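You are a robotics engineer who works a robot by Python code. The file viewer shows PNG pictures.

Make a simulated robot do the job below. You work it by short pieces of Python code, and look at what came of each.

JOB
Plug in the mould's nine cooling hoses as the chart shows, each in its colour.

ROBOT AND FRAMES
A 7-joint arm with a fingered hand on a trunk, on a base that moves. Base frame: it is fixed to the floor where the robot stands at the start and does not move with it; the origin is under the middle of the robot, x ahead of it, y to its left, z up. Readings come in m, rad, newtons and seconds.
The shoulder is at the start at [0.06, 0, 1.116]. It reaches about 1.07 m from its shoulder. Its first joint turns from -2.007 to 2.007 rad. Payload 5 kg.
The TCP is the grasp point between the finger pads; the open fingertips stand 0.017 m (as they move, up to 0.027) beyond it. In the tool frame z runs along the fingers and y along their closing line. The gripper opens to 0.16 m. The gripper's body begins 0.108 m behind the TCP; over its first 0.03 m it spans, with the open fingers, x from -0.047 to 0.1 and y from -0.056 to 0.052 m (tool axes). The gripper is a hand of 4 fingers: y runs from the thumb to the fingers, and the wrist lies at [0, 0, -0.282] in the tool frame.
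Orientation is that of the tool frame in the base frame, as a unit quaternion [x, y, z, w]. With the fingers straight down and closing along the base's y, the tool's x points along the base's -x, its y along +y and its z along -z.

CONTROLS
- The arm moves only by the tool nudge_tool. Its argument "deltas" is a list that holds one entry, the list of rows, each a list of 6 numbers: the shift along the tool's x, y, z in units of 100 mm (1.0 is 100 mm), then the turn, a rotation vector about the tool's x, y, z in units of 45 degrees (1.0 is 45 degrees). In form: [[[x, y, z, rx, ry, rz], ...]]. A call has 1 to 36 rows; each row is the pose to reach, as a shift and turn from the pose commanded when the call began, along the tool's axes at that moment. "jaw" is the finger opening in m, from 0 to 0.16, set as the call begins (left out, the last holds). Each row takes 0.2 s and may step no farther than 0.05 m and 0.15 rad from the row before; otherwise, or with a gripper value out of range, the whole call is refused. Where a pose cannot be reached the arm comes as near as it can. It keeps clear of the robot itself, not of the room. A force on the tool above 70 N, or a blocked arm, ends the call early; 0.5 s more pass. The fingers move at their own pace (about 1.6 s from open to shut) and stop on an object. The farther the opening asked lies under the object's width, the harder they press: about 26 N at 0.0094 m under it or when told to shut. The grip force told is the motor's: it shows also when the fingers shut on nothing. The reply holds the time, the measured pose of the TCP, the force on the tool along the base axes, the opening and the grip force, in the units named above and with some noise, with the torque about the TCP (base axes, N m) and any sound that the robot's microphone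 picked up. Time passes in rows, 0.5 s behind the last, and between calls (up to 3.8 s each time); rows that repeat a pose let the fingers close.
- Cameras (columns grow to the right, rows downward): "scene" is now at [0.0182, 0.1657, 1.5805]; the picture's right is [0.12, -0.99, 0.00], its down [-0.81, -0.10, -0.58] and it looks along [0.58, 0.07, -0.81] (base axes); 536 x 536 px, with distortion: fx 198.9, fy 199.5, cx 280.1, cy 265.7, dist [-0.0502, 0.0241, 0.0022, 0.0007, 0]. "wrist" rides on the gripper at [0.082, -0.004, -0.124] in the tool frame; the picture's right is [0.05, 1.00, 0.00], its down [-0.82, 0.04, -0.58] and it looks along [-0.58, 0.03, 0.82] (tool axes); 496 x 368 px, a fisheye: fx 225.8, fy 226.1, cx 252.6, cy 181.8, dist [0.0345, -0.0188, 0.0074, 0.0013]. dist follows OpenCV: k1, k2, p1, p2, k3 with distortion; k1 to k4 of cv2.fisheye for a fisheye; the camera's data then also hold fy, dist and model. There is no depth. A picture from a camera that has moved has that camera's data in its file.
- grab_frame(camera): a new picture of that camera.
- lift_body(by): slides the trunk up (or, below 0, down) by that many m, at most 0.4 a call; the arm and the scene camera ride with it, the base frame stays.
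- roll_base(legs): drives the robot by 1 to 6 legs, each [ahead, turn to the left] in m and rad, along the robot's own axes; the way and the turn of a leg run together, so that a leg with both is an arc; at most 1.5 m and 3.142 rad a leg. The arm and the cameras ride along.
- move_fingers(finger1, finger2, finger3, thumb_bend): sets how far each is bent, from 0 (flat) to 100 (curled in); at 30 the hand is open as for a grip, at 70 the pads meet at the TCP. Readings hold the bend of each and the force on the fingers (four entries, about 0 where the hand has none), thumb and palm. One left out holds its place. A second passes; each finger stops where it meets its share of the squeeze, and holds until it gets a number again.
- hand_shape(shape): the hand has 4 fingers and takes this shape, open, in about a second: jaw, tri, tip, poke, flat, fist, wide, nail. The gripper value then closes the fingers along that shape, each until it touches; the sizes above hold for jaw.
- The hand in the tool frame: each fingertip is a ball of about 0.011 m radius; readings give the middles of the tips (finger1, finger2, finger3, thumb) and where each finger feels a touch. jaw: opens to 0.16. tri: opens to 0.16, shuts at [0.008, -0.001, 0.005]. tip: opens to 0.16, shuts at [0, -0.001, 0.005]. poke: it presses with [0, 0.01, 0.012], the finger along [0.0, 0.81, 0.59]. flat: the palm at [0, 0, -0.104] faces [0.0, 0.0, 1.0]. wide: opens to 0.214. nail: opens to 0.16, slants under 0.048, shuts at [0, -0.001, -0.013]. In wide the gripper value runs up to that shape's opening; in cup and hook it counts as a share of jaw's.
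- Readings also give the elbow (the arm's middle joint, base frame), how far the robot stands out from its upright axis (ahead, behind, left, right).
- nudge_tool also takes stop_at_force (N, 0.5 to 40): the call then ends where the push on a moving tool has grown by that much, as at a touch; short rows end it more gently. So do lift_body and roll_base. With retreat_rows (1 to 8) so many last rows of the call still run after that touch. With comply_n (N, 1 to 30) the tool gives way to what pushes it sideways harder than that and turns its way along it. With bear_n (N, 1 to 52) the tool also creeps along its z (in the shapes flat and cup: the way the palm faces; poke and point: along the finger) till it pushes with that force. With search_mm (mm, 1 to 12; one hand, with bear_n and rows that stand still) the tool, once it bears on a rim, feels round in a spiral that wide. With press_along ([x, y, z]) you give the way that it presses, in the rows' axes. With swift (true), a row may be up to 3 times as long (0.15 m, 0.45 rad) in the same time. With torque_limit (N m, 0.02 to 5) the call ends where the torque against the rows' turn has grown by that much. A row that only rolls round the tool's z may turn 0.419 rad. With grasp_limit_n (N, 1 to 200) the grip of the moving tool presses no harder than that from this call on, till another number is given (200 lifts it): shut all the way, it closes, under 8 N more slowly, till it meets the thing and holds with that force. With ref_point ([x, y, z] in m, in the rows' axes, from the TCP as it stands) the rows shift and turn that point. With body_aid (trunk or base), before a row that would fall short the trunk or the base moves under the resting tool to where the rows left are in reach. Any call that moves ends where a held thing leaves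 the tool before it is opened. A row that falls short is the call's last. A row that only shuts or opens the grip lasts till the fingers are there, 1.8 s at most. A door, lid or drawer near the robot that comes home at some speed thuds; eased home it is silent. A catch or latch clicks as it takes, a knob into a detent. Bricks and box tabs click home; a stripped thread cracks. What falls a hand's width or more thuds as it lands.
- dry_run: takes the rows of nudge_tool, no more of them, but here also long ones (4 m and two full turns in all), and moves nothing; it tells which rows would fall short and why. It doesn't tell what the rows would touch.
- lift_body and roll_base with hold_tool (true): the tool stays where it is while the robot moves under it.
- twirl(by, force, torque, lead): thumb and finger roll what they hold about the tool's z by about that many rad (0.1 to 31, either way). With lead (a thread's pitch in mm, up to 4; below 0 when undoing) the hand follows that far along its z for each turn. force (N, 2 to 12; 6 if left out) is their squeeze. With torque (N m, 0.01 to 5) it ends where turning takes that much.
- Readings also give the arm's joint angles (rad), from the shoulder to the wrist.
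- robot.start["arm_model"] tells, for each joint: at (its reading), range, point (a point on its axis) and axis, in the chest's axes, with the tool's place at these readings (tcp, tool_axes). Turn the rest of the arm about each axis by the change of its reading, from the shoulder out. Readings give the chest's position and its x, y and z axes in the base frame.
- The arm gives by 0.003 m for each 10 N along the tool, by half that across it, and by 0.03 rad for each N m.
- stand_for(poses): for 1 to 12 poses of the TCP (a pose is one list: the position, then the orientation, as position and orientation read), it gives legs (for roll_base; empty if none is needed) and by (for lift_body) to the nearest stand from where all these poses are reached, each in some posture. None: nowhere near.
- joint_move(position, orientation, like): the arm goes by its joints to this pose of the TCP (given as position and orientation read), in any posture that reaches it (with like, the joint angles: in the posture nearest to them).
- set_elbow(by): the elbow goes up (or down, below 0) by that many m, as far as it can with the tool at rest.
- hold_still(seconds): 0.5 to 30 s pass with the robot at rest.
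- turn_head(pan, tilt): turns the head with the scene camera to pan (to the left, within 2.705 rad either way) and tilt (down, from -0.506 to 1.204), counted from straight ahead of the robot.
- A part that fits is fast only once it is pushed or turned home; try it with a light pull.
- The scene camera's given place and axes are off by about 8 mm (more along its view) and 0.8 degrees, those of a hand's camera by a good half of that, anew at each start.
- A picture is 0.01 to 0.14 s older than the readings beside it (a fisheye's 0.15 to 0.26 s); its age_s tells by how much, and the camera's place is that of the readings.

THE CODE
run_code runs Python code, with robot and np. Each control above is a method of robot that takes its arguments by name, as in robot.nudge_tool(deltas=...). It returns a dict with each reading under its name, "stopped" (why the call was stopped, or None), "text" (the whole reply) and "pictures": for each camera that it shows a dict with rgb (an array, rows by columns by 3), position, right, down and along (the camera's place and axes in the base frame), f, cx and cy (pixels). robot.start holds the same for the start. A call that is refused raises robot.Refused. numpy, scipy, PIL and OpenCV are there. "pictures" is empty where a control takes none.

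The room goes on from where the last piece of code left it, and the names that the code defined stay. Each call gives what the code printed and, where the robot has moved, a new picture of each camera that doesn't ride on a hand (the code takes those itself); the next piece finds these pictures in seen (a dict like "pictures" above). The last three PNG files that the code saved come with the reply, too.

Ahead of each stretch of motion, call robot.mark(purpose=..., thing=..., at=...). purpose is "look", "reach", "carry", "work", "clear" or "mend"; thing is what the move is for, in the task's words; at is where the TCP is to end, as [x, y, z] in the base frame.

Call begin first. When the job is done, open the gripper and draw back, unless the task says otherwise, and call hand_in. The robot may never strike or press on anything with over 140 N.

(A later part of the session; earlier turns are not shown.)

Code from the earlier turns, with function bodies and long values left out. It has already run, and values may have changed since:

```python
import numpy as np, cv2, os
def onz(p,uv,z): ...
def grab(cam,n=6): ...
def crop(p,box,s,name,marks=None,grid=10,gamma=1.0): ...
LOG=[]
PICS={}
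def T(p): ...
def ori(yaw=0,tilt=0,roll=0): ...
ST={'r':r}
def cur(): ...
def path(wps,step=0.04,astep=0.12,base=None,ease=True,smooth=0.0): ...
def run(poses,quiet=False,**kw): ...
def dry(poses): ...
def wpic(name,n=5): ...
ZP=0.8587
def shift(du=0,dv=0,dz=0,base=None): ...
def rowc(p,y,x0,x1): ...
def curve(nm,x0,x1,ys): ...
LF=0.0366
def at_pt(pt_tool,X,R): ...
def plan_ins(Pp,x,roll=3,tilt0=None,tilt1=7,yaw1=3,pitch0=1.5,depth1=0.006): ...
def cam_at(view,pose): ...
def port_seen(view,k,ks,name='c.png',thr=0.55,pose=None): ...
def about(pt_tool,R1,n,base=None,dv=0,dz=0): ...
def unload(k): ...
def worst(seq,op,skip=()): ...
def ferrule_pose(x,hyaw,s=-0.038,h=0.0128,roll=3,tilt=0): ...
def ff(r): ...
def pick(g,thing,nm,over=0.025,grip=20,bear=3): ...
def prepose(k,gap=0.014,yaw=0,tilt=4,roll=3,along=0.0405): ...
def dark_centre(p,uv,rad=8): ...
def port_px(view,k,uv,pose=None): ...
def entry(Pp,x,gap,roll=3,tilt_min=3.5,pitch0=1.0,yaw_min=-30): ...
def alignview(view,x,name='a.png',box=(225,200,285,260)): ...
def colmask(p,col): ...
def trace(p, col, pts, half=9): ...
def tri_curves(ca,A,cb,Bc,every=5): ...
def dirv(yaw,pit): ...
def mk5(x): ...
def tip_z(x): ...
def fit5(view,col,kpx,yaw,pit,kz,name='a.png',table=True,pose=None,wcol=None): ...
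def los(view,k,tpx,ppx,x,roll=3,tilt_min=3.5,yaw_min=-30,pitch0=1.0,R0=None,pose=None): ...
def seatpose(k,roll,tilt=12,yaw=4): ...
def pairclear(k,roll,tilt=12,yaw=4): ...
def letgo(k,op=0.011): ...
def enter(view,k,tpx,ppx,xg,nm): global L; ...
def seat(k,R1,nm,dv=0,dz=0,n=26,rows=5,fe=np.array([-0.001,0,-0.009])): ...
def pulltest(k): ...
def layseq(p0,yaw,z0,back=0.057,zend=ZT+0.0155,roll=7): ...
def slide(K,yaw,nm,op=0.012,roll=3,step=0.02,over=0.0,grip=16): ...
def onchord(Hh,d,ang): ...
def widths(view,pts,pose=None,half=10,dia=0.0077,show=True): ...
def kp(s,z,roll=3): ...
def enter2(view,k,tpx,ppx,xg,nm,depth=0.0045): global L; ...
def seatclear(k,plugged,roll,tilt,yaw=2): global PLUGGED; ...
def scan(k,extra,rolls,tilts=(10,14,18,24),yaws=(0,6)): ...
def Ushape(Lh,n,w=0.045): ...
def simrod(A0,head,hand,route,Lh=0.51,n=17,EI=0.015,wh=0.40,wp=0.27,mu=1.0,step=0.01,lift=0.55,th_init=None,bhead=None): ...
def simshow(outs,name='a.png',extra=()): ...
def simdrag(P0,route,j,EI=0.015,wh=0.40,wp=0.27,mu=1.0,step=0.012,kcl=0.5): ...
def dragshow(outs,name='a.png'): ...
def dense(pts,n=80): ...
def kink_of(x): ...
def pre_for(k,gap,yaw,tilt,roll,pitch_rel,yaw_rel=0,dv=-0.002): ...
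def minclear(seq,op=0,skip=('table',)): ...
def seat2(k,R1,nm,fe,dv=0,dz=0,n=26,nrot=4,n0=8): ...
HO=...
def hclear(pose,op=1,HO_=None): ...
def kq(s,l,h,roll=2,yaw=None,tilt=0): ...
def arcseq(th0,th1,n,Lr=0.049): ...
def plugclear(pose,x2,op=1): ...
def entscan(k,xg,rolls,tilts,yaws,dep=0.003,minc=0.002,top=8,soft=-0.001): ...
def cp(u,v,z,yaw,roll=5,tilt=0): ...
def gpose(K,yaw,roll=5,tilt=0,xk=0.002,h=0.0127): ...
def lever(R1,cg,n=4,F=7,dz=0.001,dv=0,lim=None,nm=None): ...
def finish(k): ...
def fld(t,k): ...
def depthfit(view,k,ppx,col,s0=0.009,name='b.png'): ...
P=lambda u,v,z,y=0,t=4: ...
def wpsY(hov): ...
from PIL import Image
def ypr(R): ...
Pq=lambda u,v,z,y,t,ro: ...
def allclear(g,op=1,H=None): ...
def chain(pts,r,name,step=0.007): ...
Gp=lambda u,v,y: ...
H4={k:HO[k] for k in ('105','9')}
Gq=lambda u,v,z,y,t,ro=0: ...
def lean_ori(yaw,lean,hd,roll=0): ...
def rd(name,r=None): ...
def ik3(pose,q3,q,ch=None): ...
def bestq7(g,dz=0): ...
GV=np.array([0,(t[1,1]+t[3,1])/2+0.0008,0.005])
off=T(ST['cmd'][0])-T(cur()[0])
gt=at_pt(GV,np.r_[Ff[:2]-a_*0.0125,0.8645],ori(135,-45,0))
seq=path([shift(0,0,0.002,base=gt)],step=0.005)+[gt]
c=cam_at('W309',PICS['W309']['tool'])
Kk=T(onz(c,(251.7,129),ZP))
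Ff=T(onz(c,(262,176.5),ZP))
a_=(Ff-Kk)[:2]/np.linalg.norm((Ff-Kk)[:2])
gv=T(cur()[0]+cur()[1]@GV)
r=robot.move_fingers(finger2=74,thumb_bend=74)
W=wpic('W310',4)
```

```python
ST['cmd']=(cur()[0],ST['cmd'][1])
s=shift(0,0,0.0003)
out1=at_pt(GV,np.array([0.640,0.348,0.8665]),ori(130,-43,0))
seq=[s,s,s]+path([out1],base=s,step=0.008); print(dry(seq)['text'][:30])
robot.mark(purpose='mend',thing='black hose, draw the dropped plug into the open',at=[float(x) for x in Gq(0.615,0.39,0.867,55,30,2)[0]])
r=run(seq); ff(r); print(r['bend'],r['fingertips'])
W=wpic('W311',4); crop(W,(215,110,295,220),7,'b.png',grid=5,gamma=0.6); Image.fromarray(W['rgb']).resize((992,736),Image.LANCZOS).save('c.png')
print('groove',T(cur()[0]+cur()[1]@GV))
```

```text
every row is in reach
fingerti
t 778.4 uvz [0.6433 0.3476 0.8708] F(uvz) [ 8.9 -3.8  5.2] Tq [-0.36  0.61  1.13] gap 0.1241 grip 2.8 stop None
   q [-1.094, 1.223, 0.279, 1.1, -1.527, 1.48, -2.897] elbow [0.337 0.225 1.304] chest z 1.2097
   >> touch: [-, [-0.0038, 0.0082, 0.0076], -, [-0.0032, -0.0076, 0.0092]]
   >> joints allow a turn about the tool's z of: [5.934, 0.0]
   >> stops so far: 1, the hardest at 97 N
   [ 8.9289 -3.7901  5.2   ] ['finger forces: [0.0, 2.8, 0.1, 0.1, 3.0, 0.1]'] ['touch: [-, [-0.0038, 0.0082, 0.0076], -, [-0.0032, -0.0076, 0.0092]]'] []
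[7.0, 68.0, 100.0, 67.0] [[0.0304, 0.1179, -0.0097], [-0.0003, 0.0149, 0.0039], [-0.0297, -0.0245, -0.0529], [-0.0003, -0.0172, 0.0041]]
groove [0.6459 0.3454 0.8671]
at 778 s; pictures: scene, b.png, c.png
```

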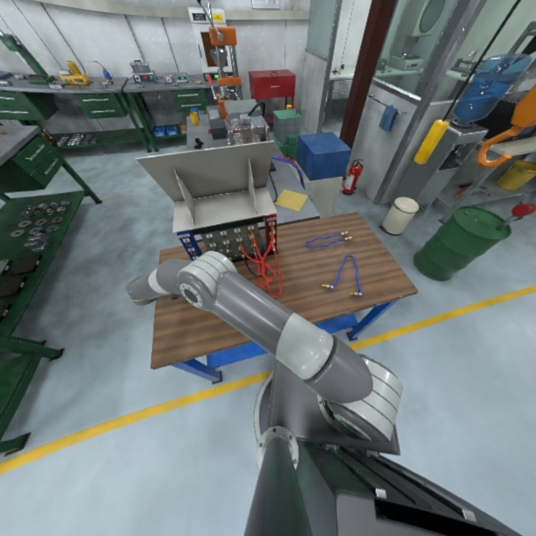

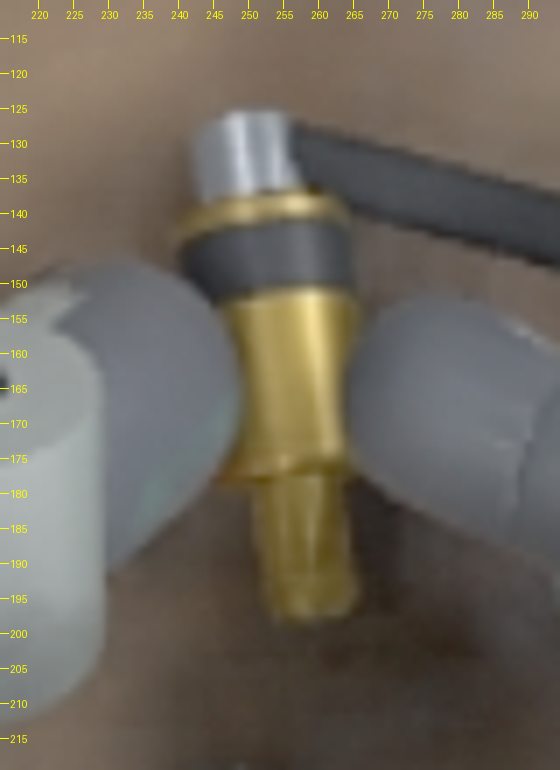

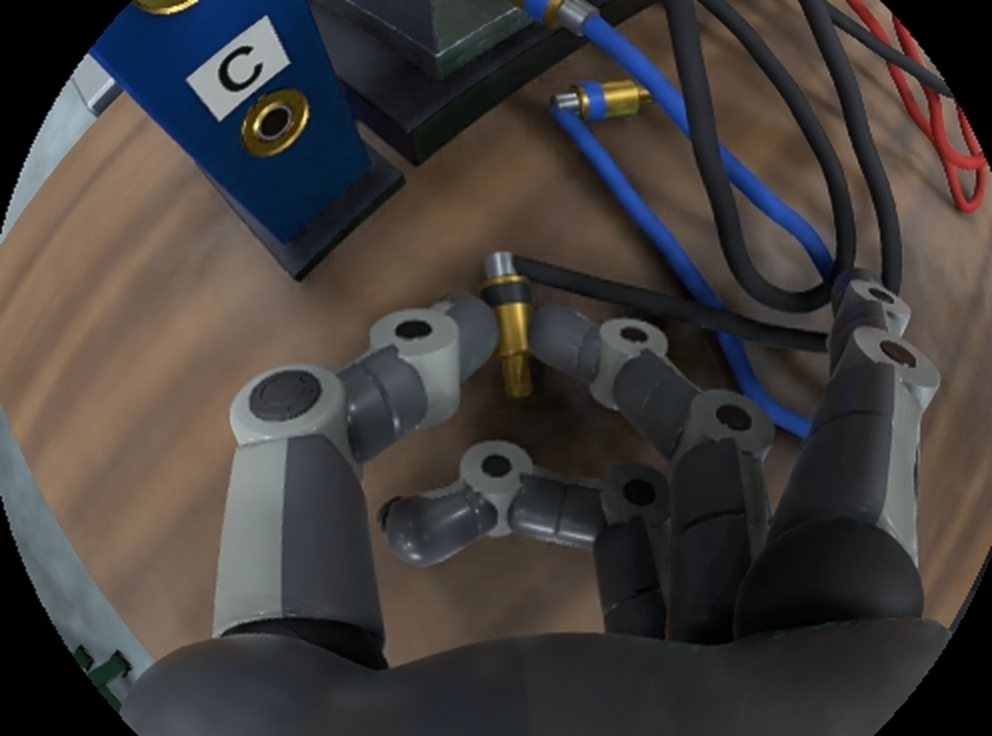

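```python
b=at_pt(GV,np.array([0.661,0.338,0.8655]),ori(131,-43,1))
seq=path([b],step=0.007); print(dry(seq)['text'][:30])
robot.mark(purpose='mend',thing='black hose, free it from the spare finger',at=[float(x) for x in b[0]])
r=run(seq); ff(r); print(r['bend'],r['fingertips'])
W=wpic('W312',5); crop(W,(340,80,490,240),6,'b.png',grid=10,gamma=0.6); Image.fromarray(W['rgb']).resize((992,736),Image.LANCZOS).save('c.png')
crop(PICS['W311'],(340,80,490,240),6,'a.png',grid=10,gamma=0.6)
print('groove',T(cur()[0]+cur()[1]@GV))
```

```text
every row is in reach
fingerti
t 779.8 uvz [0.6582 0.341  0.871 ] F(uvz) [-0.7  1.3  4.9] Tq [ 0.04  0.01 -0.01] gap 0.1291 grip 4.5 stop None
   q [-1.08, 1.244, 0.267, 1.052, -1.517, 1.482, -2.925] elbow [0.344 0.224 1.297] chest z 1.2096
   >> touch: [-, [-0.0028, 0.0086, 0.0074], -, [-0.0026, -0.0072, 0.0072]]
   >> joints allow a turn about the tool's z of: [5.934, 0.0]
   >> stops so far: 1, the hardest at 97 N
   [-0.6609  1.2583  4.9   ] ['finger forces: [0.0, 4.9, 0.0, 0.0, 3.2, 0.0]'] ['touch: [-, [-0.0028, 0.0086, 0.0074], -, [-0.0026, -0.0072, 0.0072]]'] []
[2.0, 68.0, 100.0, 68.0] [[0.0304, 0.1238, -0.014], [0.0004, 0.0157, 0.0043], [-0.0297, -0.0245, -0.0529], [-0.0007, -0.016, 0.0049]]
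groove [0.6608 0.3389 0.8673]
at 782 s; pictures: scene, b.png, c.png, a.png
```

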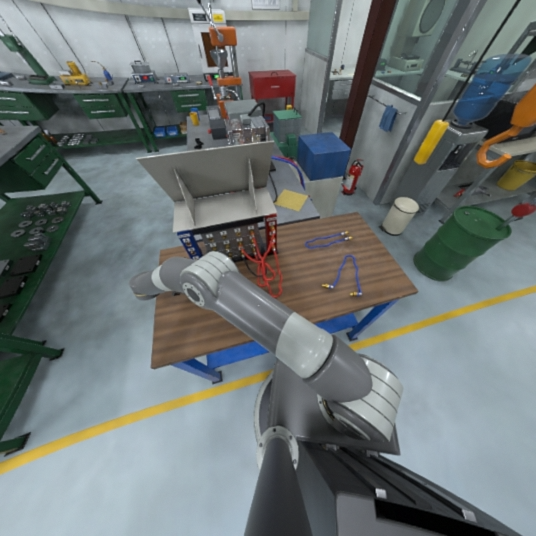

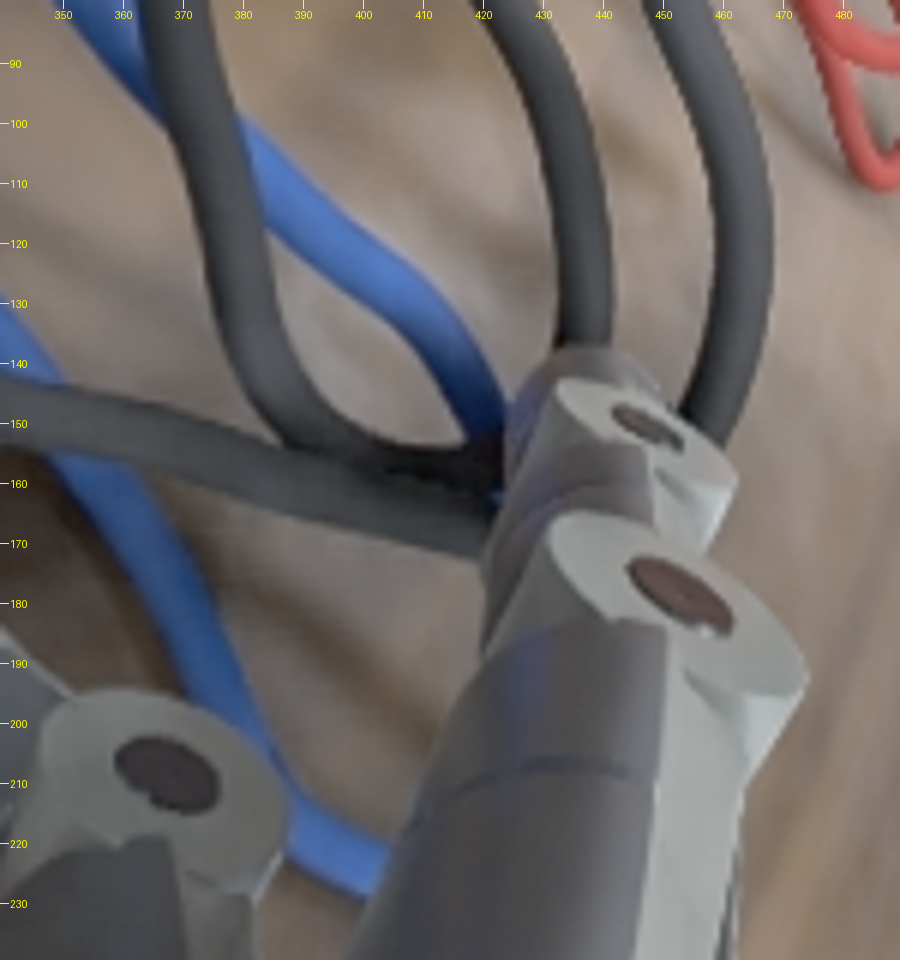

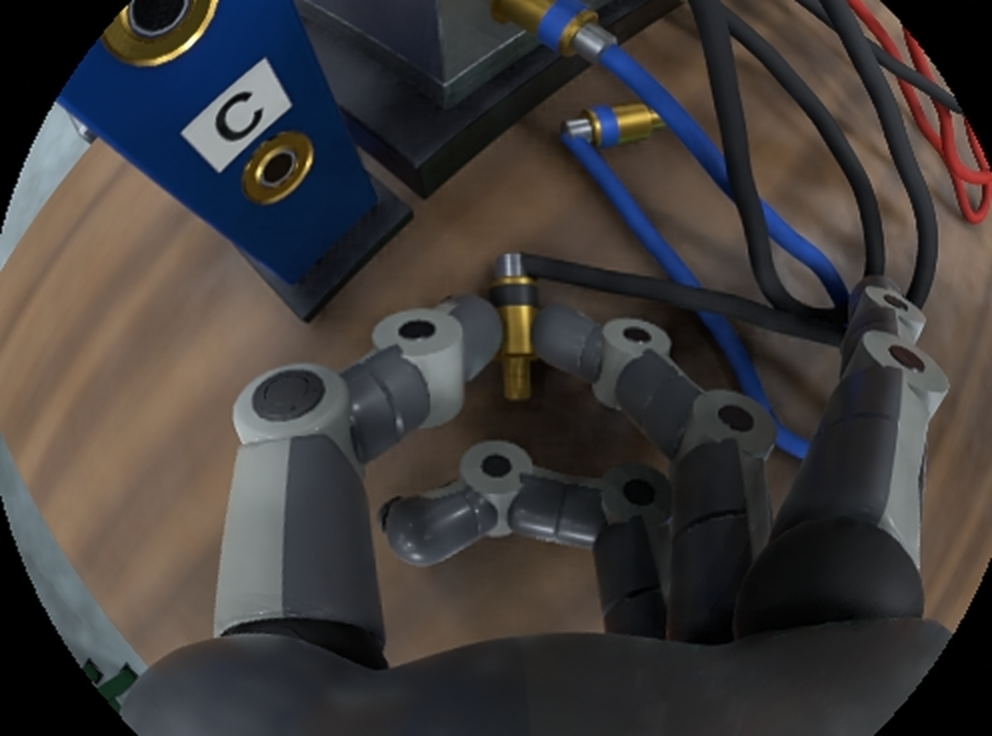

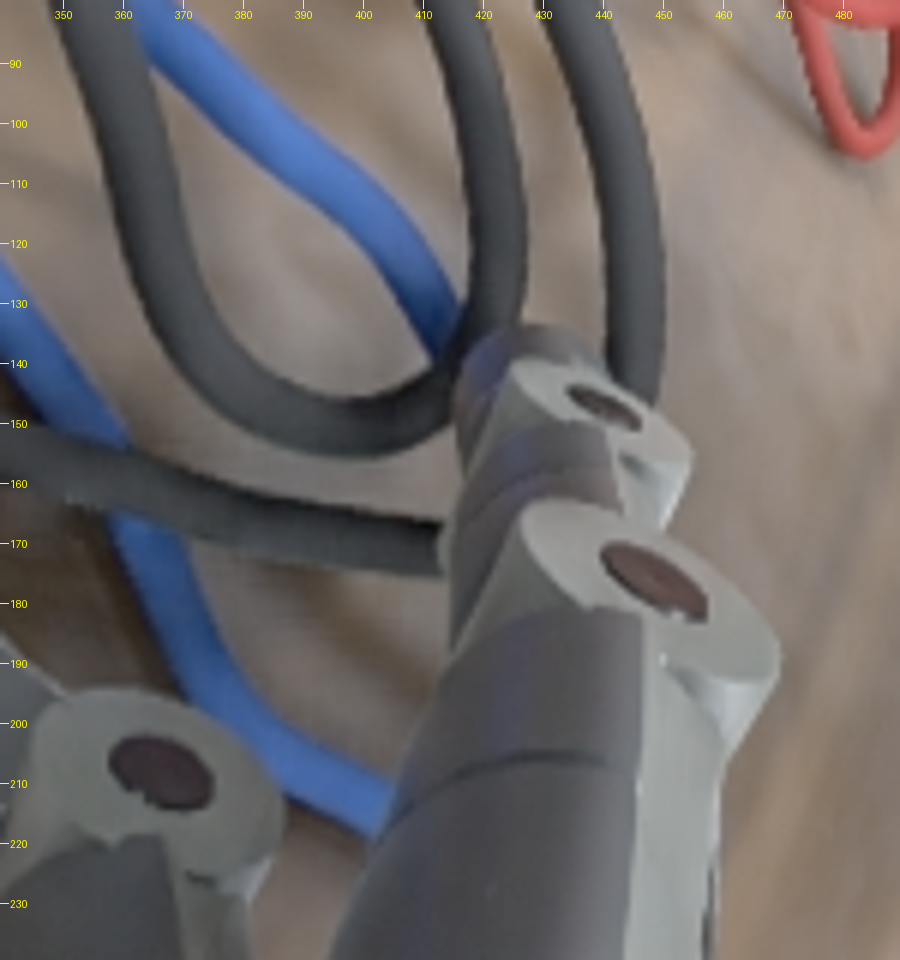

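```python
def epath(keys,step=0.008,astep=5,pt=None):
    """keys: rows of u,v,z,yaw,tilt,roll of the tool point pt; smooth Euler interpolation"""
    pt=GV if pt is None else pt
    Kx=np.array(keys,float); L=[max(np.linalg.norm(b[:3]-a[:3])/step,np.linalg.norm(b[3:]-a[3:])/astep,0.05) for a,b in zip(Kx[:-1],Kx[1:])]
    s=np.r_[0,np.cumsum(L)]; dt=0.05; ss=np.arange(0,s[-1]+dt/2,dt); X=np.stack([np.interp(ss,s,Kx[:,j]) for j in range(6)],1); X[-1]=Kx[-1]
    w=int(2.5/dt); k=np.hanning(w+2)[1:-1]; k/=k.sum(); Xp=np.vstack([np.repeat(X[:1],w-1,0),X,np.repeat(X[-1:],w-1,0)])
    X=np.stack([np.convolve(Xp[:,j],k,'valid') for j in range(6)],1); cut=int(w*0.2); X=np.vstack([X[cut:len(X)-cut-1],X[-1:]])
    n=max(1,int(np.ceil((len(X)-1)*dt))); idx=np.round(np.linspace(0,len(X)-1,n+1)).astype(int)[1:]
    return [at_pt(pt,X[i,:3],ori(*X[i,3:])) for i in idx]
def key(pt=None):
    pt=GV if pt is None else pt; p,R=ST['cmd']; return [*T(p+R@pt),*ypr(R)]
CH=(rd('chest position'),rd('chest axes').T); q0=rd('joint angles')
for k_ in ([0.645,0.385,128,-43,1],[0.645,0.385,131,-43,1],[0.61,0.395,120,-35,0],[0.61,0.395,115,-25,0],[0.58,0.395,110,-20,0],[0.58,0.395,105,-10,1],[0.55,0.39,100,-5,2],[0.60,0.39,85,0,2]):
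    print(k_,bestq7(at_pt(GV,np.array([k_[0],k_[1],0.8675]),ori(*k_[2:]))))
```

```text
[0.645, 0.385, 128, -43, 1] ([-1.14, 1.36, 0.35, 0.82, -1.61, 1.68, -3.03], [0.33, 0.25, 1.25])
[0.645, 0.385, 131, -43, 1] ([-1.13, 1.33, 0.35, 0.9, -1.61, 1.62, -3.0], [0.33, 0.24, 1.27])
[0.61, 0.395, 120, -35, 0] ([-1.12, 1.3, 0.35, 0.88, -1.43, 1.65, -2.93], [0.33, 0.24, 1.28])
[0.61, 0.395, 115, -25, 0] ([-0.95, 1.29, 0.6, 0.93, -1.5, 1.64, -2.86], [0.37, 0.2, 1.28])
[0.58, 0.395, 110, -20, 0] ([-0.79, 1.33, 0.9, 1.07, -1.73, 1.71, -2.71], [0.4, 0.15, 1.28])
[0.58, 0.395, 105, -10, 1] ([-0.69, 1.28, 0.9, 1.15, -1.52, 1.53, -2.62], [0.41, 0.12, 1.3])
[0.55, 0.39, 100, -5, 2] ([-0.62, 1.22, 0.9, 1.31, -1.39, 1.38, -2.45], [0.41, 0.09, 1.32])
[0.6, 0.39, 85, 0, 2] ([-0.59, 1.26, 0.9, 1.18, -1.32, 1.34, -2.33], [0.42, 0.08, 1.3])
at 782 s; pictures: none, as the robot has not moved
```

```python
seq=epath([key(),[0.659,0.345,0.8675,131,-43,1.5],[0.652,0.367,0.8675,131,-43,1.5],[0.635,0.387,0.8675,128,-40,1],[0.605,0.395,0.8675,117,-30,1]],step=0.006,astep=3)
d=dry(seq)['text']; print(len(seq),d[:120])
if d.startswith('every'):
    robot.mark(purpose='mend',thing='black hose, draw the dropped plug into the open',at=[float(x) for x in seq[-1][0]])
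    r=run(seq,stop_at_force=8); ff(r); print(r['bend'],r['fingertips'])
    W=wpic('W313',5); crop(W,(215,110,295,220),7,'b.png',grid=5,gamma=0.6); Image.fromarray(W['rgb']).resize((992,736),Image.LANCZOS).save('c.png')
    print('groove',T(cur()[0]+cur()[1]@GV))
```

```text
17 every row is in reach
fingertips at the last pose, as now bent (base frame): [[0.335, 0.495, 0.901], [0.392, 0.588, 0.86
   (ended 0.0577 m, 0.343 rad off the last row)
t 788.4 uvz [0.6536 0.3686 0.8722] F(uvz) [ 4.6 -1.6  3.9] Tq [-0.15  0.31  0.57] gap 0.1262 grip 2.8 stop stopped in row 8: the force on the tool changed by as much as was asked; the commanded pose now lies on the row's line, as far along as the tool got
   q [-1.126, 1.288, 0.26, 0.942, -1.494, 1.541, -3.021] elbow [0.335 0.235 1.28 ] chest z 1.2096
   >> touch: [-, [-0.0028, 0.0087, 0.0065], -, [-0.0028, -0.0044, 0.0085]]
   >> joints allow a turn about the tool's z of: [5.934, 0.0]
   >> stops so far: 1, the hardest at 97 N
   >> stopped in row 8: the force on the tool changed by as much as was asked; the commanded pose now lies on the row's line, as far along as the tool got
   [ 4.6277 -1.6384  3.9   ] ['finger forces: [0.0, 3.2, 0.1, 0.1, 2.7, 0.0]'] ['touch: [-, [-0.0028, 0.0087, 0.0065], -, [-0.0028, -0.0044, 0.0085]]'] []
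[4.0, 68.0, 100.0, 68.0] [[0.0297, 0.1217, -0.013], [-0.0001, 0.0162, 0.0048], [-0.0297, -0.0245, -0.0529], [-0.0007, -0.0147, 0.0034]]
groove [0.6562 0.3665 0.8685]
at 788 s; pictures: scene, b.png, c.png
```

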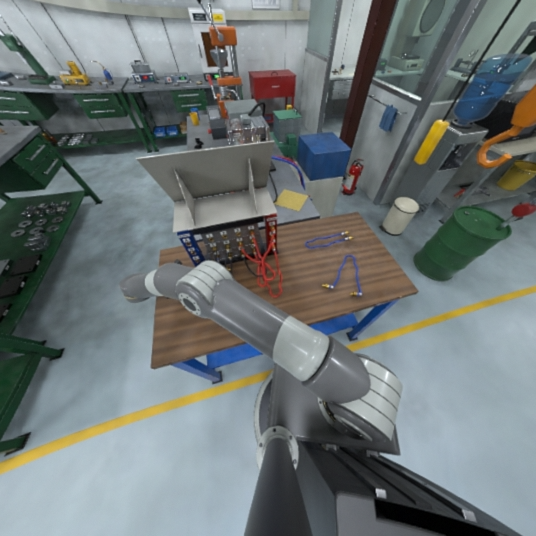

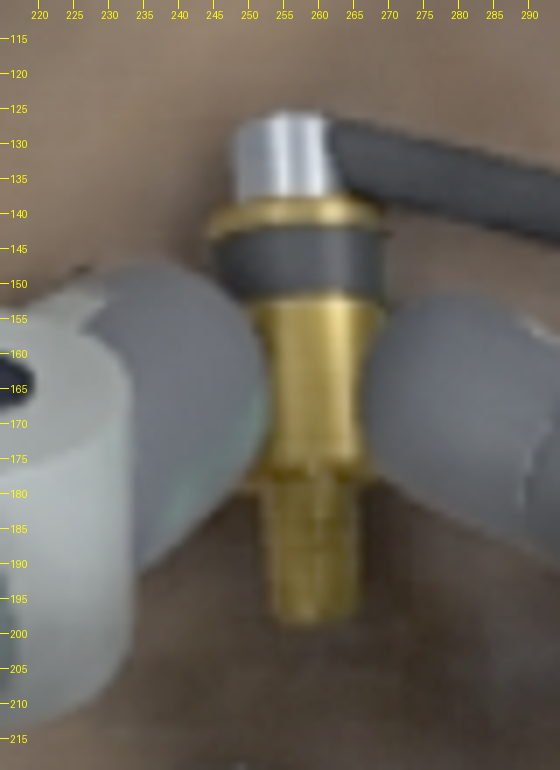

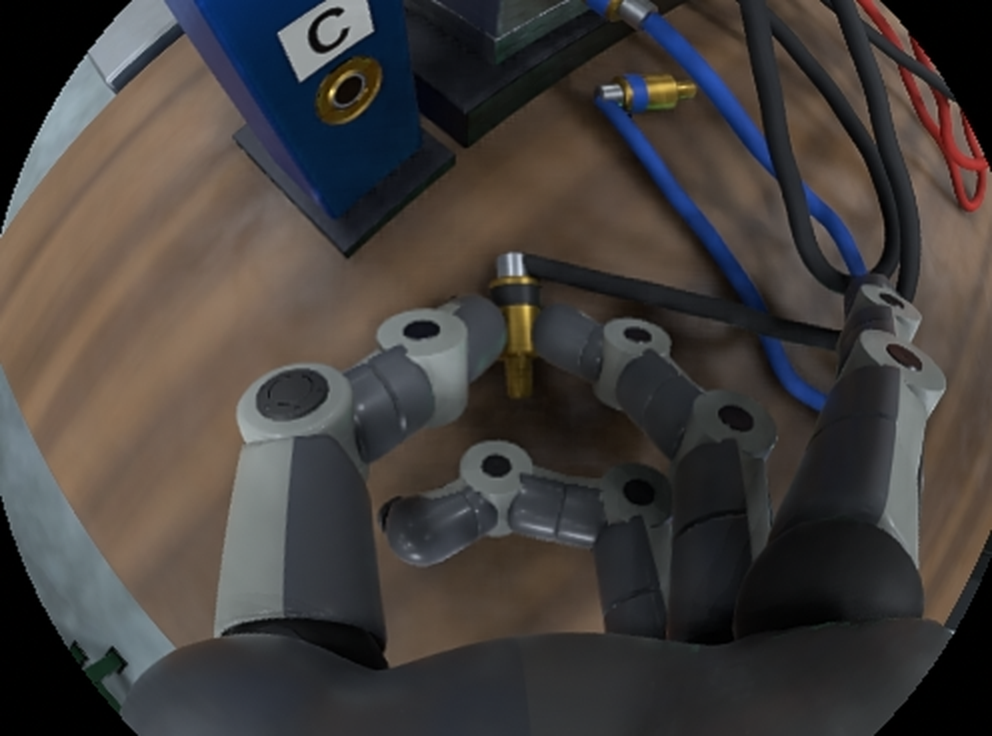

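```python
robot.mark(purpose='mend',thing='black hose, free it from the spare finger',at=[float(x) for x in ST['cmd'][0]])
r=robot.move_fingers(finger1=35); ST['r']=r; LOG.append(r['text']); print(r['bend'],r['fingertips'],r['wrist_torque']); ff(r)
W=wpic('W314',5); crop(W,(340,80,490,240),6,'b.png',grid=10,gamma=0.6); Image.fromarray(W['rgb']).resize((992,736),Image.LANCZOS).save('c.png')
```

```text
[18.0, 68.0, 100.0, 68.0] [[0.0303, 0.1054, -0.0005], [-0.0001, 0.0162, 0.0048], [-0.0297, -0.0245, -0.0529], [0.0009, -0.0145, 0.0036]] [-0.01, 0.0, 0.02]
   [-0.0894 -0.7225  4.9   ] ['finger forces: [0.1, 4.1, 0.0, 0.1, 4.2, 0.0]'] ['touch: [-, [-0.0037, 0.0087, 0.0067], -, [-0.0021, -0.0059, 0.009]]'] []
at 790 s; pictures: scene, b.png, c.png
```

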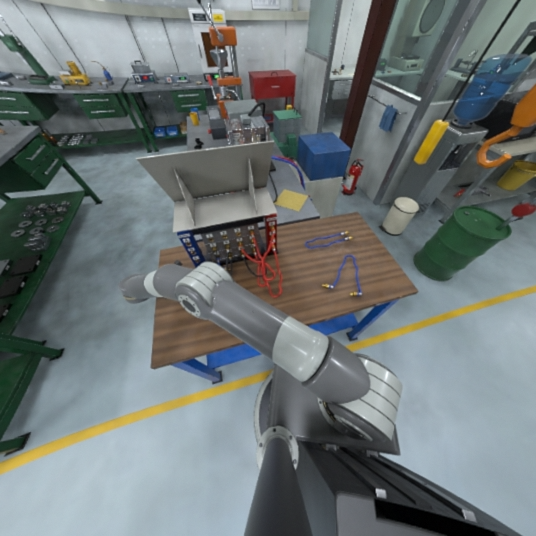

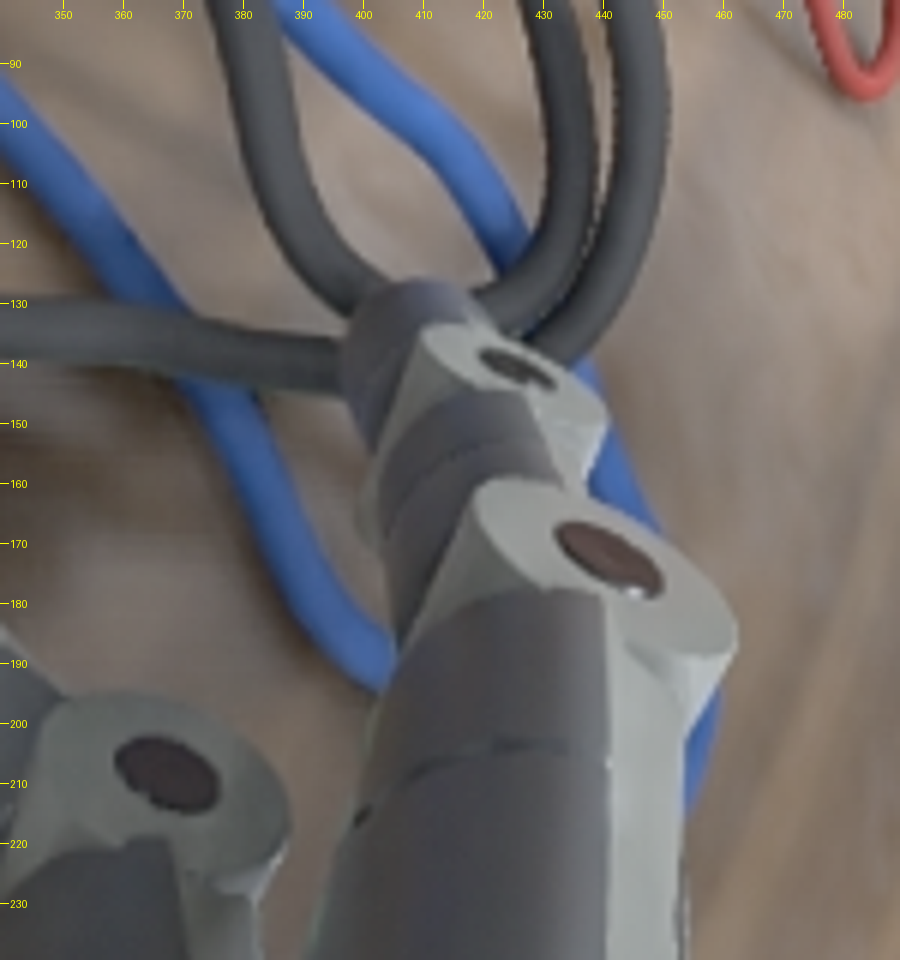

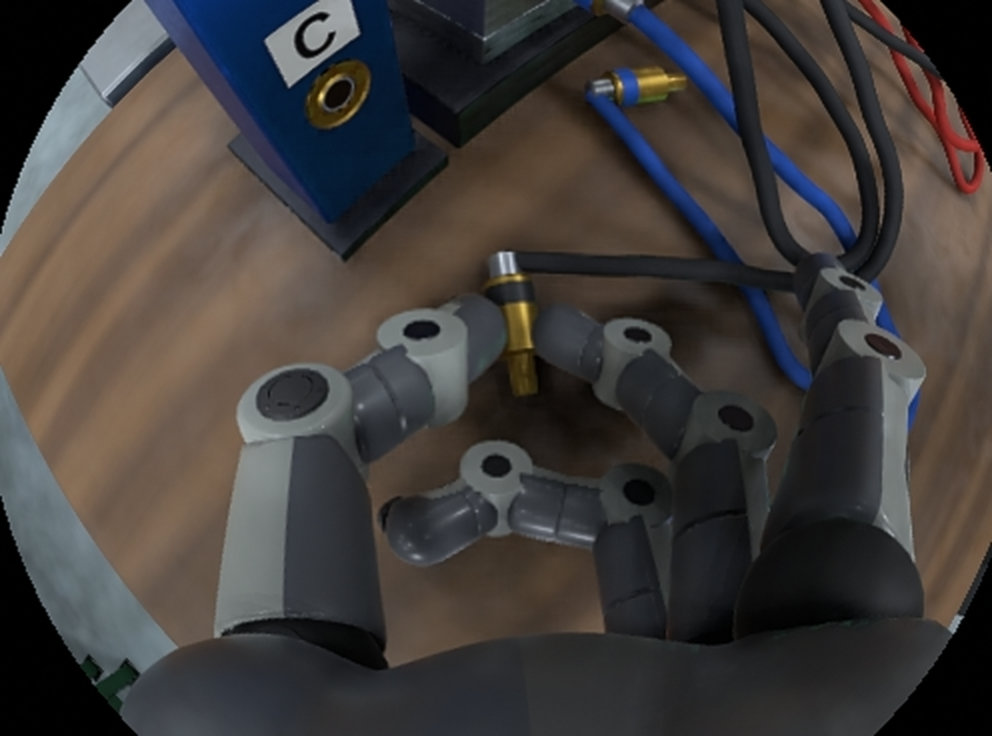

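```python
seq=epath([key(),[0.635,0.387,0.8685,128,-42,1.5],[0.612,0.395,0.8685,122,-39,1]],step=0.006,astep=3)
d=dry(seq)['text']; print(len(seq),d[:60])
if d.startswith('every'):
    robot.mark(purpose='mend',thing='black hose, draw the dropped plug into the open',at=[float(x) for x in seq[-1][0]])
    r=run(seq,stop_at_force=8); ff(r); print(r['bend'],r['fingertips'])
    W=wpic('W315',5); crop(W,(215,110,295,220),7,'b.png',grid=5,gamma=0.6); Image.fromarray(W['rgb']).resize((992,736),Image.LANCZOS).save('c.png')
    print('groove',T(cur()[0]+cur()[1]@GV))
```

```text
11 every row is in reach
fingertips at the last pose, as now be
t 792.4 uvz [0.6082 0.3984 0.8726] F(uvz) [ 0.8 -0.5  4.5] Tq [-0.01  0.01  0.02] gap 0.0998 grip 4.8 stop None
   q [-1.187, 1.333, 0.267, 0.813, -1.421, 1.695, -2.96] elbow [0.323 0.255 1.263] chest z 1.2096
   >> touch: [-, [-0.0038, 0.0094, 0.0068], -, [-0.001, -0.0045, 0.0084]]
   >> joints allow a turn about the tool's z of: [5.934, 0.0]
   >> stops so far: 1, the hardest at 97 N
   [ 0.7503 -0.5358  4.5   ] ['finger forces: [0.0, 5.1, 0.1, 0.0, 4.2, 0.1]'] ['touch: [-, [-0.0038, 0.0094, 0.0068], -, [-0.001, -0.0045, 0.0084]]'] []
[26.0, 68.0, 100.0, 68.0] [[0.0305, 0.0959, 0.0036], [-0.0001, 0.0162, 0.0048], [-0.0297, -0.0245, -0.0529], [0.0, -0.0154, 0.0031]]
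groove [0.6104 0.396  0.8687]
at 792 s; pictures: scene, b.png, c.png
```

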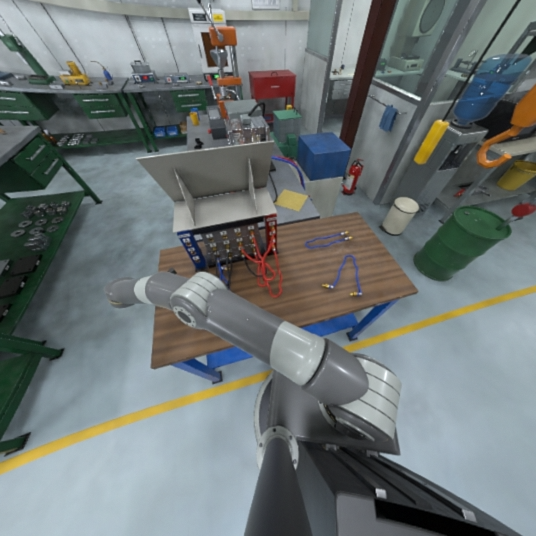

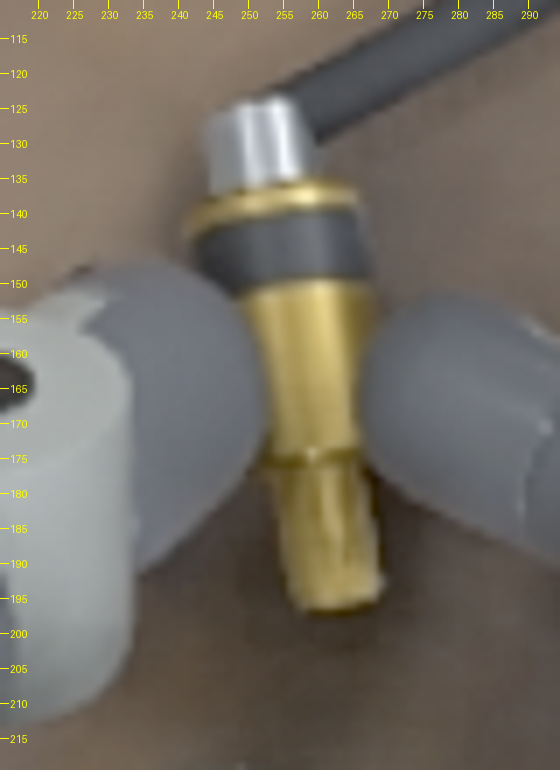

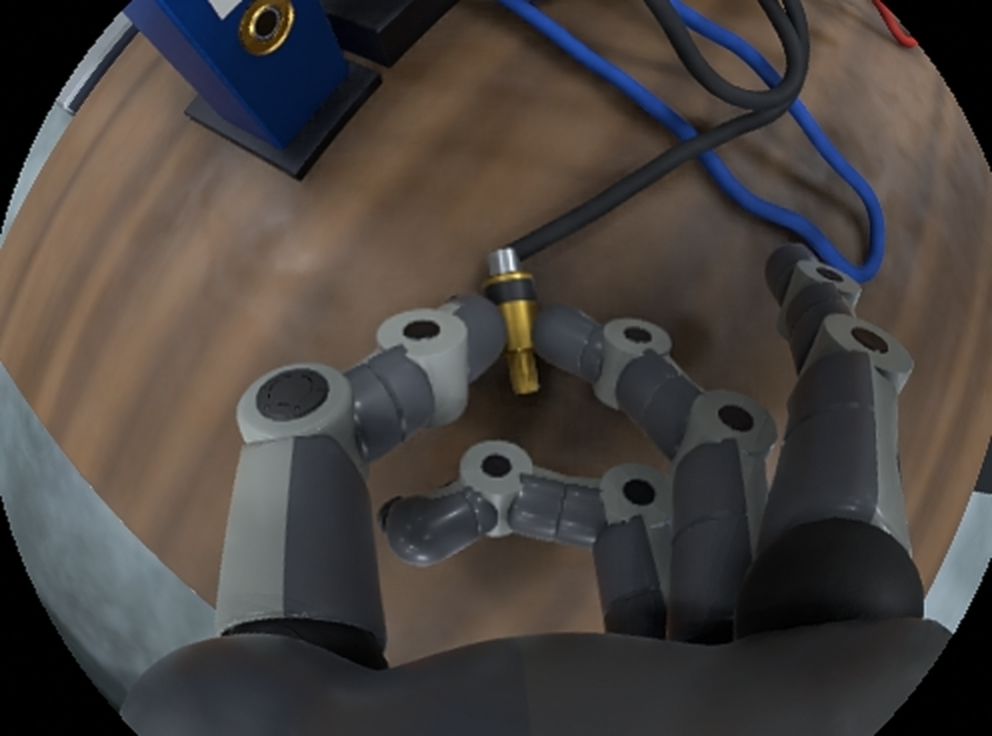

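```python
CH=(rd('chest position'),rd('chest axes').T); q0=rd('joint angles')
HO['105']=[[0.696,0.204,0.914],[0.65,0.207,0.905],[0.61,0.215,0.897],[0.582,0.232,0.892],[0.577,0.255,0.891],[0.59,0.272,0.893],[0.614,0.274,0.905],[0.637,0.271,0.919],[0.654,0.266,0.938],[0.681,0.264,0.963],[0.696,0.265,0.974]]
H5={'105':HO['105'],'9':HO['9'],'6':[[0.696,0.204,0.974],[0.65,0.20,0.945],[0.605,0.205,0.91],[0.572,0.225,0.892],[0.565,0.25,0.885],[0.59,0.272,0.877],[0.68,0.302,0.859]]}
for yw,ti,ro in ((125,-38,1),(120,-35,1),(120,-30,2),(115,-30,2),(115,-25,2),(110,-25,2),(110,-20,3)):
    g=at_pt(GV,np.array([0.661,0.325,0.8665]),ori(yw,ti,ro)); b=bestq7(g)
    print(yw,ti,ro,b[0][6] if b else None,*allclear(g,3,H5))
```

```text
125 -38 1 -2.93 [('bbase', (0.0304, 'th')), ('blue', (0.0328, 'th'))] {'h6': (0.0014, 'f10'), 'h105': (0.0036, 'f10'), 'h9': (0.0159, 'f10')} 0.0055
120 -35 1 -2.95 [('blue', (0.0263, 'th')), ('bbase', (0.0283, 'th'))] {'h6': (0.0036, 'f10'), 'h105': (0.0064, 'f10'), 'h9': (0.0194, 'f10')} 0.0074
120 -30 2 -2.98 [('blue', (0.0236, 'th')), ('bbase', (0.0276, 'th'))] {'h6': (0.0035, 'f10'), 'h105': (0.0058, 'f10'), 'h9': (0.0187, 'f10')} 0.0127
115 -30 2 -2.98 [('blue', (0.0191, 'th')), ('bbase', (0.0257, 'th'))] {'h6': (0.0077, 'f10'), 'h105': (0.0108, 'f10')} 0.0127
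115 -25 2 -2.97 [('blue', (0.0172, 'th')), ('bbase', (0.0256, 'th'))] {'h6': (0.0052, 'f10'), 'h105': (0.0083, 'f10')} 0.0158
110 -25 2 -2.96 [('blue', (0.0133, 'th')), ('bbase', (0.0241, 'th'))] {'h6': (0.0121, 'f2'), 'h105': (0.0154, 'f10')} 0.0158
110 -20 3 -2.97 [('blue', (0.011, 'th')), ('mould', (0.0208, 'cam0'))] {'h6': (0.0105, 'f10'), 'h105': (0.0133, 'f10')} 0.0211
at 792 s; pictures: none, as the robot has not moved
```

```python
PK=np.array([0,-0.0014,-0.0058])
for Kx,hd in (((0.685,0.305),130),((0.675,0.312),130),((0.665,0.32),130)):
    a=np.array([np.cos(np.radians(hd)),np.sin(np.radians(hd))]); pp=np.array(Kx)+a*(LF-0.009)
    print('kink',Kx,'pinch',np.round(pp,3))
    for yw,ti,ro in ((118,-28,5),(118,-22,4),(114,-22,4),(114,-15,3)):
        g=at_pt(PK,np.r_[pp,ZP+0.0005],ori(yw,ti,ro)); b=bestq7(g)
        print('  ',yw,ti,ro,b[0][6] if b else None,*allclear(g,1,H5))
```

```text
kink (0.685, 0.305) pinch [0.667 0.326]
   118 -28 5 -3.1 [('bbase', (0.0009, 'th1')), ('blue', (0.0012, 'th2'))] {'h6': (-0.0075, 'f10'), 'h105': (-0.0074, 'f10')} 0.0038
   118 -22 4 -3.06 [('blue', (-0.0004, 'th2')), ('bbase', (0.0009, 'th1'))] {'h6': (-0.0117, 'f10'), 'h105': (-0.0096, 'f10')} 0.0048
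   114 -22 4 -3.04 [('blue', (-0.0036, 'th2')), ('bbase', (-0.0007, 'th1'))] {'h6': (-0.01, 'f10'), 'h105': (-0.0056, 'f10')} 0.0048
   114 -15 3 -3.0 [('blue', (-0.0052, 'th2')), ('bbase', (-0.0006, 'th1'))] {'h6': (-0.0114, 'f10'), 'h105': (-0.0101, 'f11')} 0.0064
kink (0.675, 0.312) pinch [0.657 0.333]
   118 -28 5 -3.07 [('bbase', (0.0099, 'th1')), ('blue', (0.0112, 'th2'))] {'h6': (-0.0031, 'f10'), 'h105': (0.0019, 'f10')} 0.0038
   118 -22 4 -3.03 [('blue', (0.0096, 'th2')), ('bbase', (0.01, 'th1'))] {'h6': (-0.0069, 'f10'), 'h105': (-0.0015, 'f10'), 'h9': (0.0088, 'f10')} 0.0048
   114 -22 4 -3.02 [('blue', (0.0064, 'th2')), ('bbase', (0.0082, 'th1'))] {'h6': (0.0013, 'f10'), 'h105': (0.0048, 'f11')} 0.0048
   114 -15 3 -2.97 [('blue', (0.0048, 'th2')), ('bbase', (0.0084, 'th1'))] {'h6': (-0.0013, 'f10'), 'h105': (0.0004, 'f11')} 0.0064
kink (0.665, 0.32) pinch [0.647 0.341]
   118 -28 5 -3.05 [('bbase', (0.019, 'th1')), ('blue', (0.0223, 'th2'))] {'h6': (0.0082, 'f10'), 'h105': (0.0139, 'f10')} 0.0038
   118 -22 4 -3.01 [('bbase', (0.0191, 'th1')), ('blue', (0.0199, 'th2'))] {'h6': (0.0055, 'f10'), 'h105': (0.01, 'f11'), 'h9': (0.0177, 'f10')} 0.0048
   114 -22 4 -2.99 [('blue', (0.0164, 'th2')), ('bbase', (0.0172, 'th1'))] {'h6': (0.014, 'f10'), 'h105': (0.0168, 'f11')} 0.0048
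   114 -15 3 -2.95 [('blue', (0.0148, 'th2')), ('bbase', (0.0174, 'th1'))] {'h6': (0.0111, 'f10'), 'h105': (0.0126, 'f11')} 0.0064
at 792 s; pictures: none, as the robot has not moved
```

```python
r=robot.move_fingers(finger1=0); ST['r']=r; LOG.append(r['text']); print(r['bend'])
seq=epath([key(),[0.635,0.364,0.868,118,-32,1.5],[0.652,0.340,0.868,116,-27,2]],step=0.008,astep=3)
d=dry(seq)['text']; print(len(seq),d[:60])
if d.startswith('every'):
    robot.mark(purpose='mend',thing='black hose, rest the plug for a new grip',at=[float(x) for x in seq[-1][0]])
    r=run(seq); ff(r); print(r['bend'],r['fingertips'])
    W=wpic('W316',5); crop(W,(215,110,295,220),7,'b.png',grid=5,gamma=0.6); Image.fromarray(W['rgb']).resize((992,736),Image.LANCZOS).save('c.png')
    print('groove',T(cur()[0]+cur()[1]@GV))
```

```text
[9.0, 68.0, 100.0, 68.0]
10 every row is in reach
fingertips at the last pose, as now be
t 795.8 uvz [0.6471 0.3419 0.8724] F(uvz) [-0.1  0.8  4.3] Tq [-0.03 -0.01  0.04] gap 0.1224 grip 4.3 stop None
   q [-0.96, 1.244, 0.374, 0.939, -1.286, 1.534, -2.936] elbow [0.366 0.191 1.3  ] chest z 1.2096
   >> touch: [-, [-0.0025, 0.0096, 0.0082], -, [-0.0008, -0.0051, 0.009]]
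   >> joints allow a turn about the tool's z of: [6.109, 0.0]
   >> stops so far: 1, the hardest at 97 N
   [-0.0947  0.8006  4.3   ] ['finger forces: [0.1, 4.4, 0.0, 0.1, 4.7, 0.0]'] ['touch: [-, [-0.0025, 0.0096, 0.0082], -, [-0.0008, -0.0051, 0.009]]'] []
[7.0, 68.0, 100.0, 68.0] [[0.0298, 0.1195, -0.0099], [0.0, 0.0175, 0.0042], [-0.0297, -0.0245, -0.0529], [-0.0007, -0.0146, 0.0032]]
groove [0.6486 0.3401 0.8679]
at 797 s; pictures: scene, b.png, c.png
```

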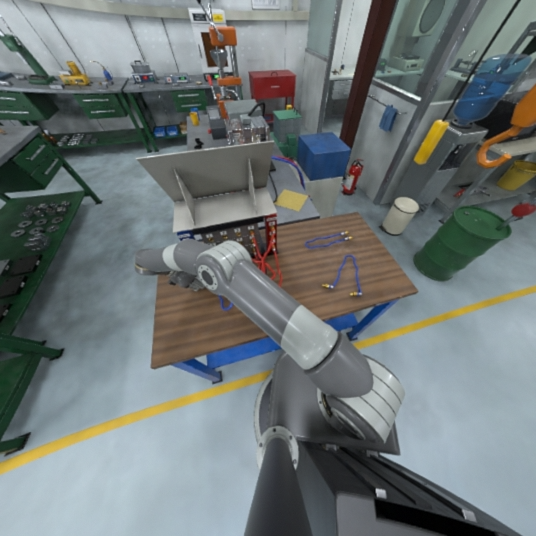

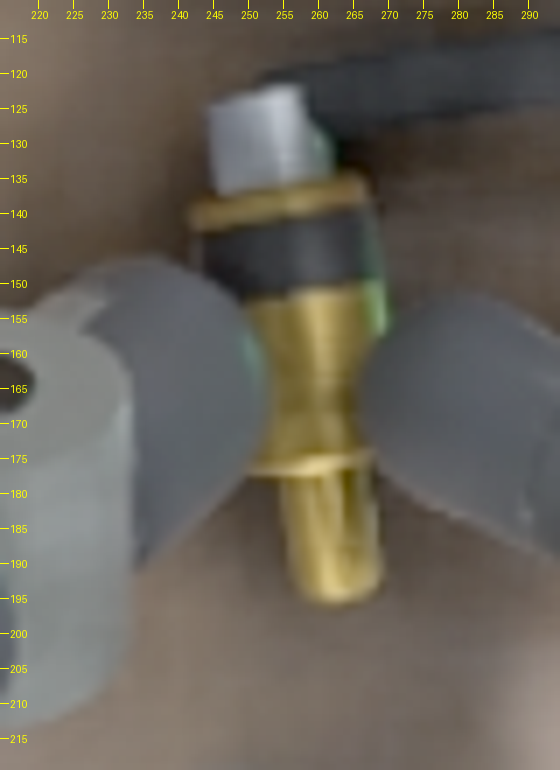

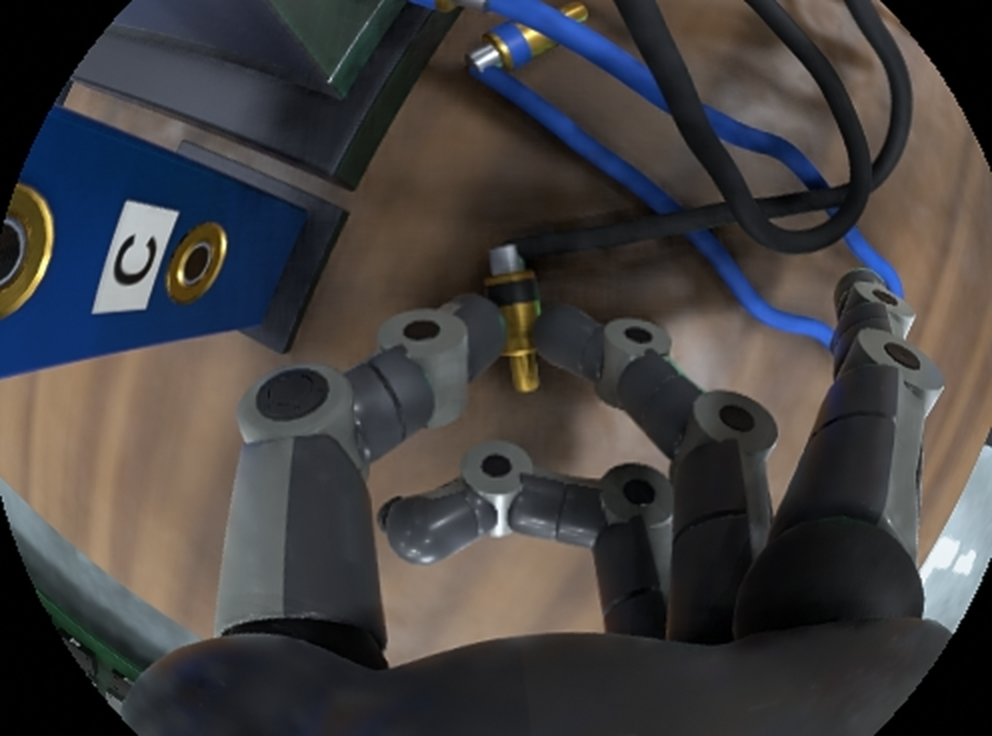

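```python
import inspect
W=wpic('W317',4); crop(W,(0,0,496,368),2.2,'a.png',grid=20,gamma=0.65)
S=grab('scene',6); PICS['S317']=S; crop(S,(130,130,400,330),4,'b.png',grid=10,gamma=0.7)
print(key()); print(ST['r']['text'])
```

```text
[np.float64(0.6519999999999998), np.float64(0.33999999999999997), np.float64(0.8679999999999999), np.float64(116.0), np.float64(-27.0), np.float64(2.0)]
time: 795.8
position: [0.4621, 0.5676, 0.8724]
orientation: [0.907, -0.351, 0.214, 0.091]
force: [-0.4, 0.7, 4.3]
wrist_torque: [-0.02, -0.02, 0.04]
finger_gap: 0.1224
grasp_force: 4.3
shape: fingers
bend: [7.0, 68.0, 100.0, 68.0]
finger forces: [0.1, 4.4, 0.0, 0.1, 4.7, 0.0]
fingertips: [[0.0298, 0.1195, -0.0099], [0.0, 0.0175, 0.0042], [-0.0297, -0.0245, -0.0529], [-0.0007, -0.0146, 0.0032]]
touch: [-, [-0.0025, 0.0096, 0.0082], -, [-0.0008, -0.0051, 0.009]]
joint angles: [-0.96, 1.244, 0.374, 0.939, -1.286, 1.534, -2.936]
elbow: [0.2628, 0.3188, 1.3002]
joints allow a turn about the tool's z of: [6.109, 0.0]
trunk travel left (down, up): [-0.819, 0.171]
robot x, y, heading: [0.0014, 0.0004, -0.001]
stands out: [0.508, 0.302, 0.722, 0.345]
chest position: [0.0003, 0.0007, 1.2096]
chest axes: [[1.0, -0.0001, 0.0002], [0.0001, 1.0, -0.0002], [-0.0002, 0.0002, 1.0]]
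head pan, tilt: [0.117, 0.953]
stops so far: 1, the hardest at 97 N
at 797 s; pictures: a.png, b.png
```

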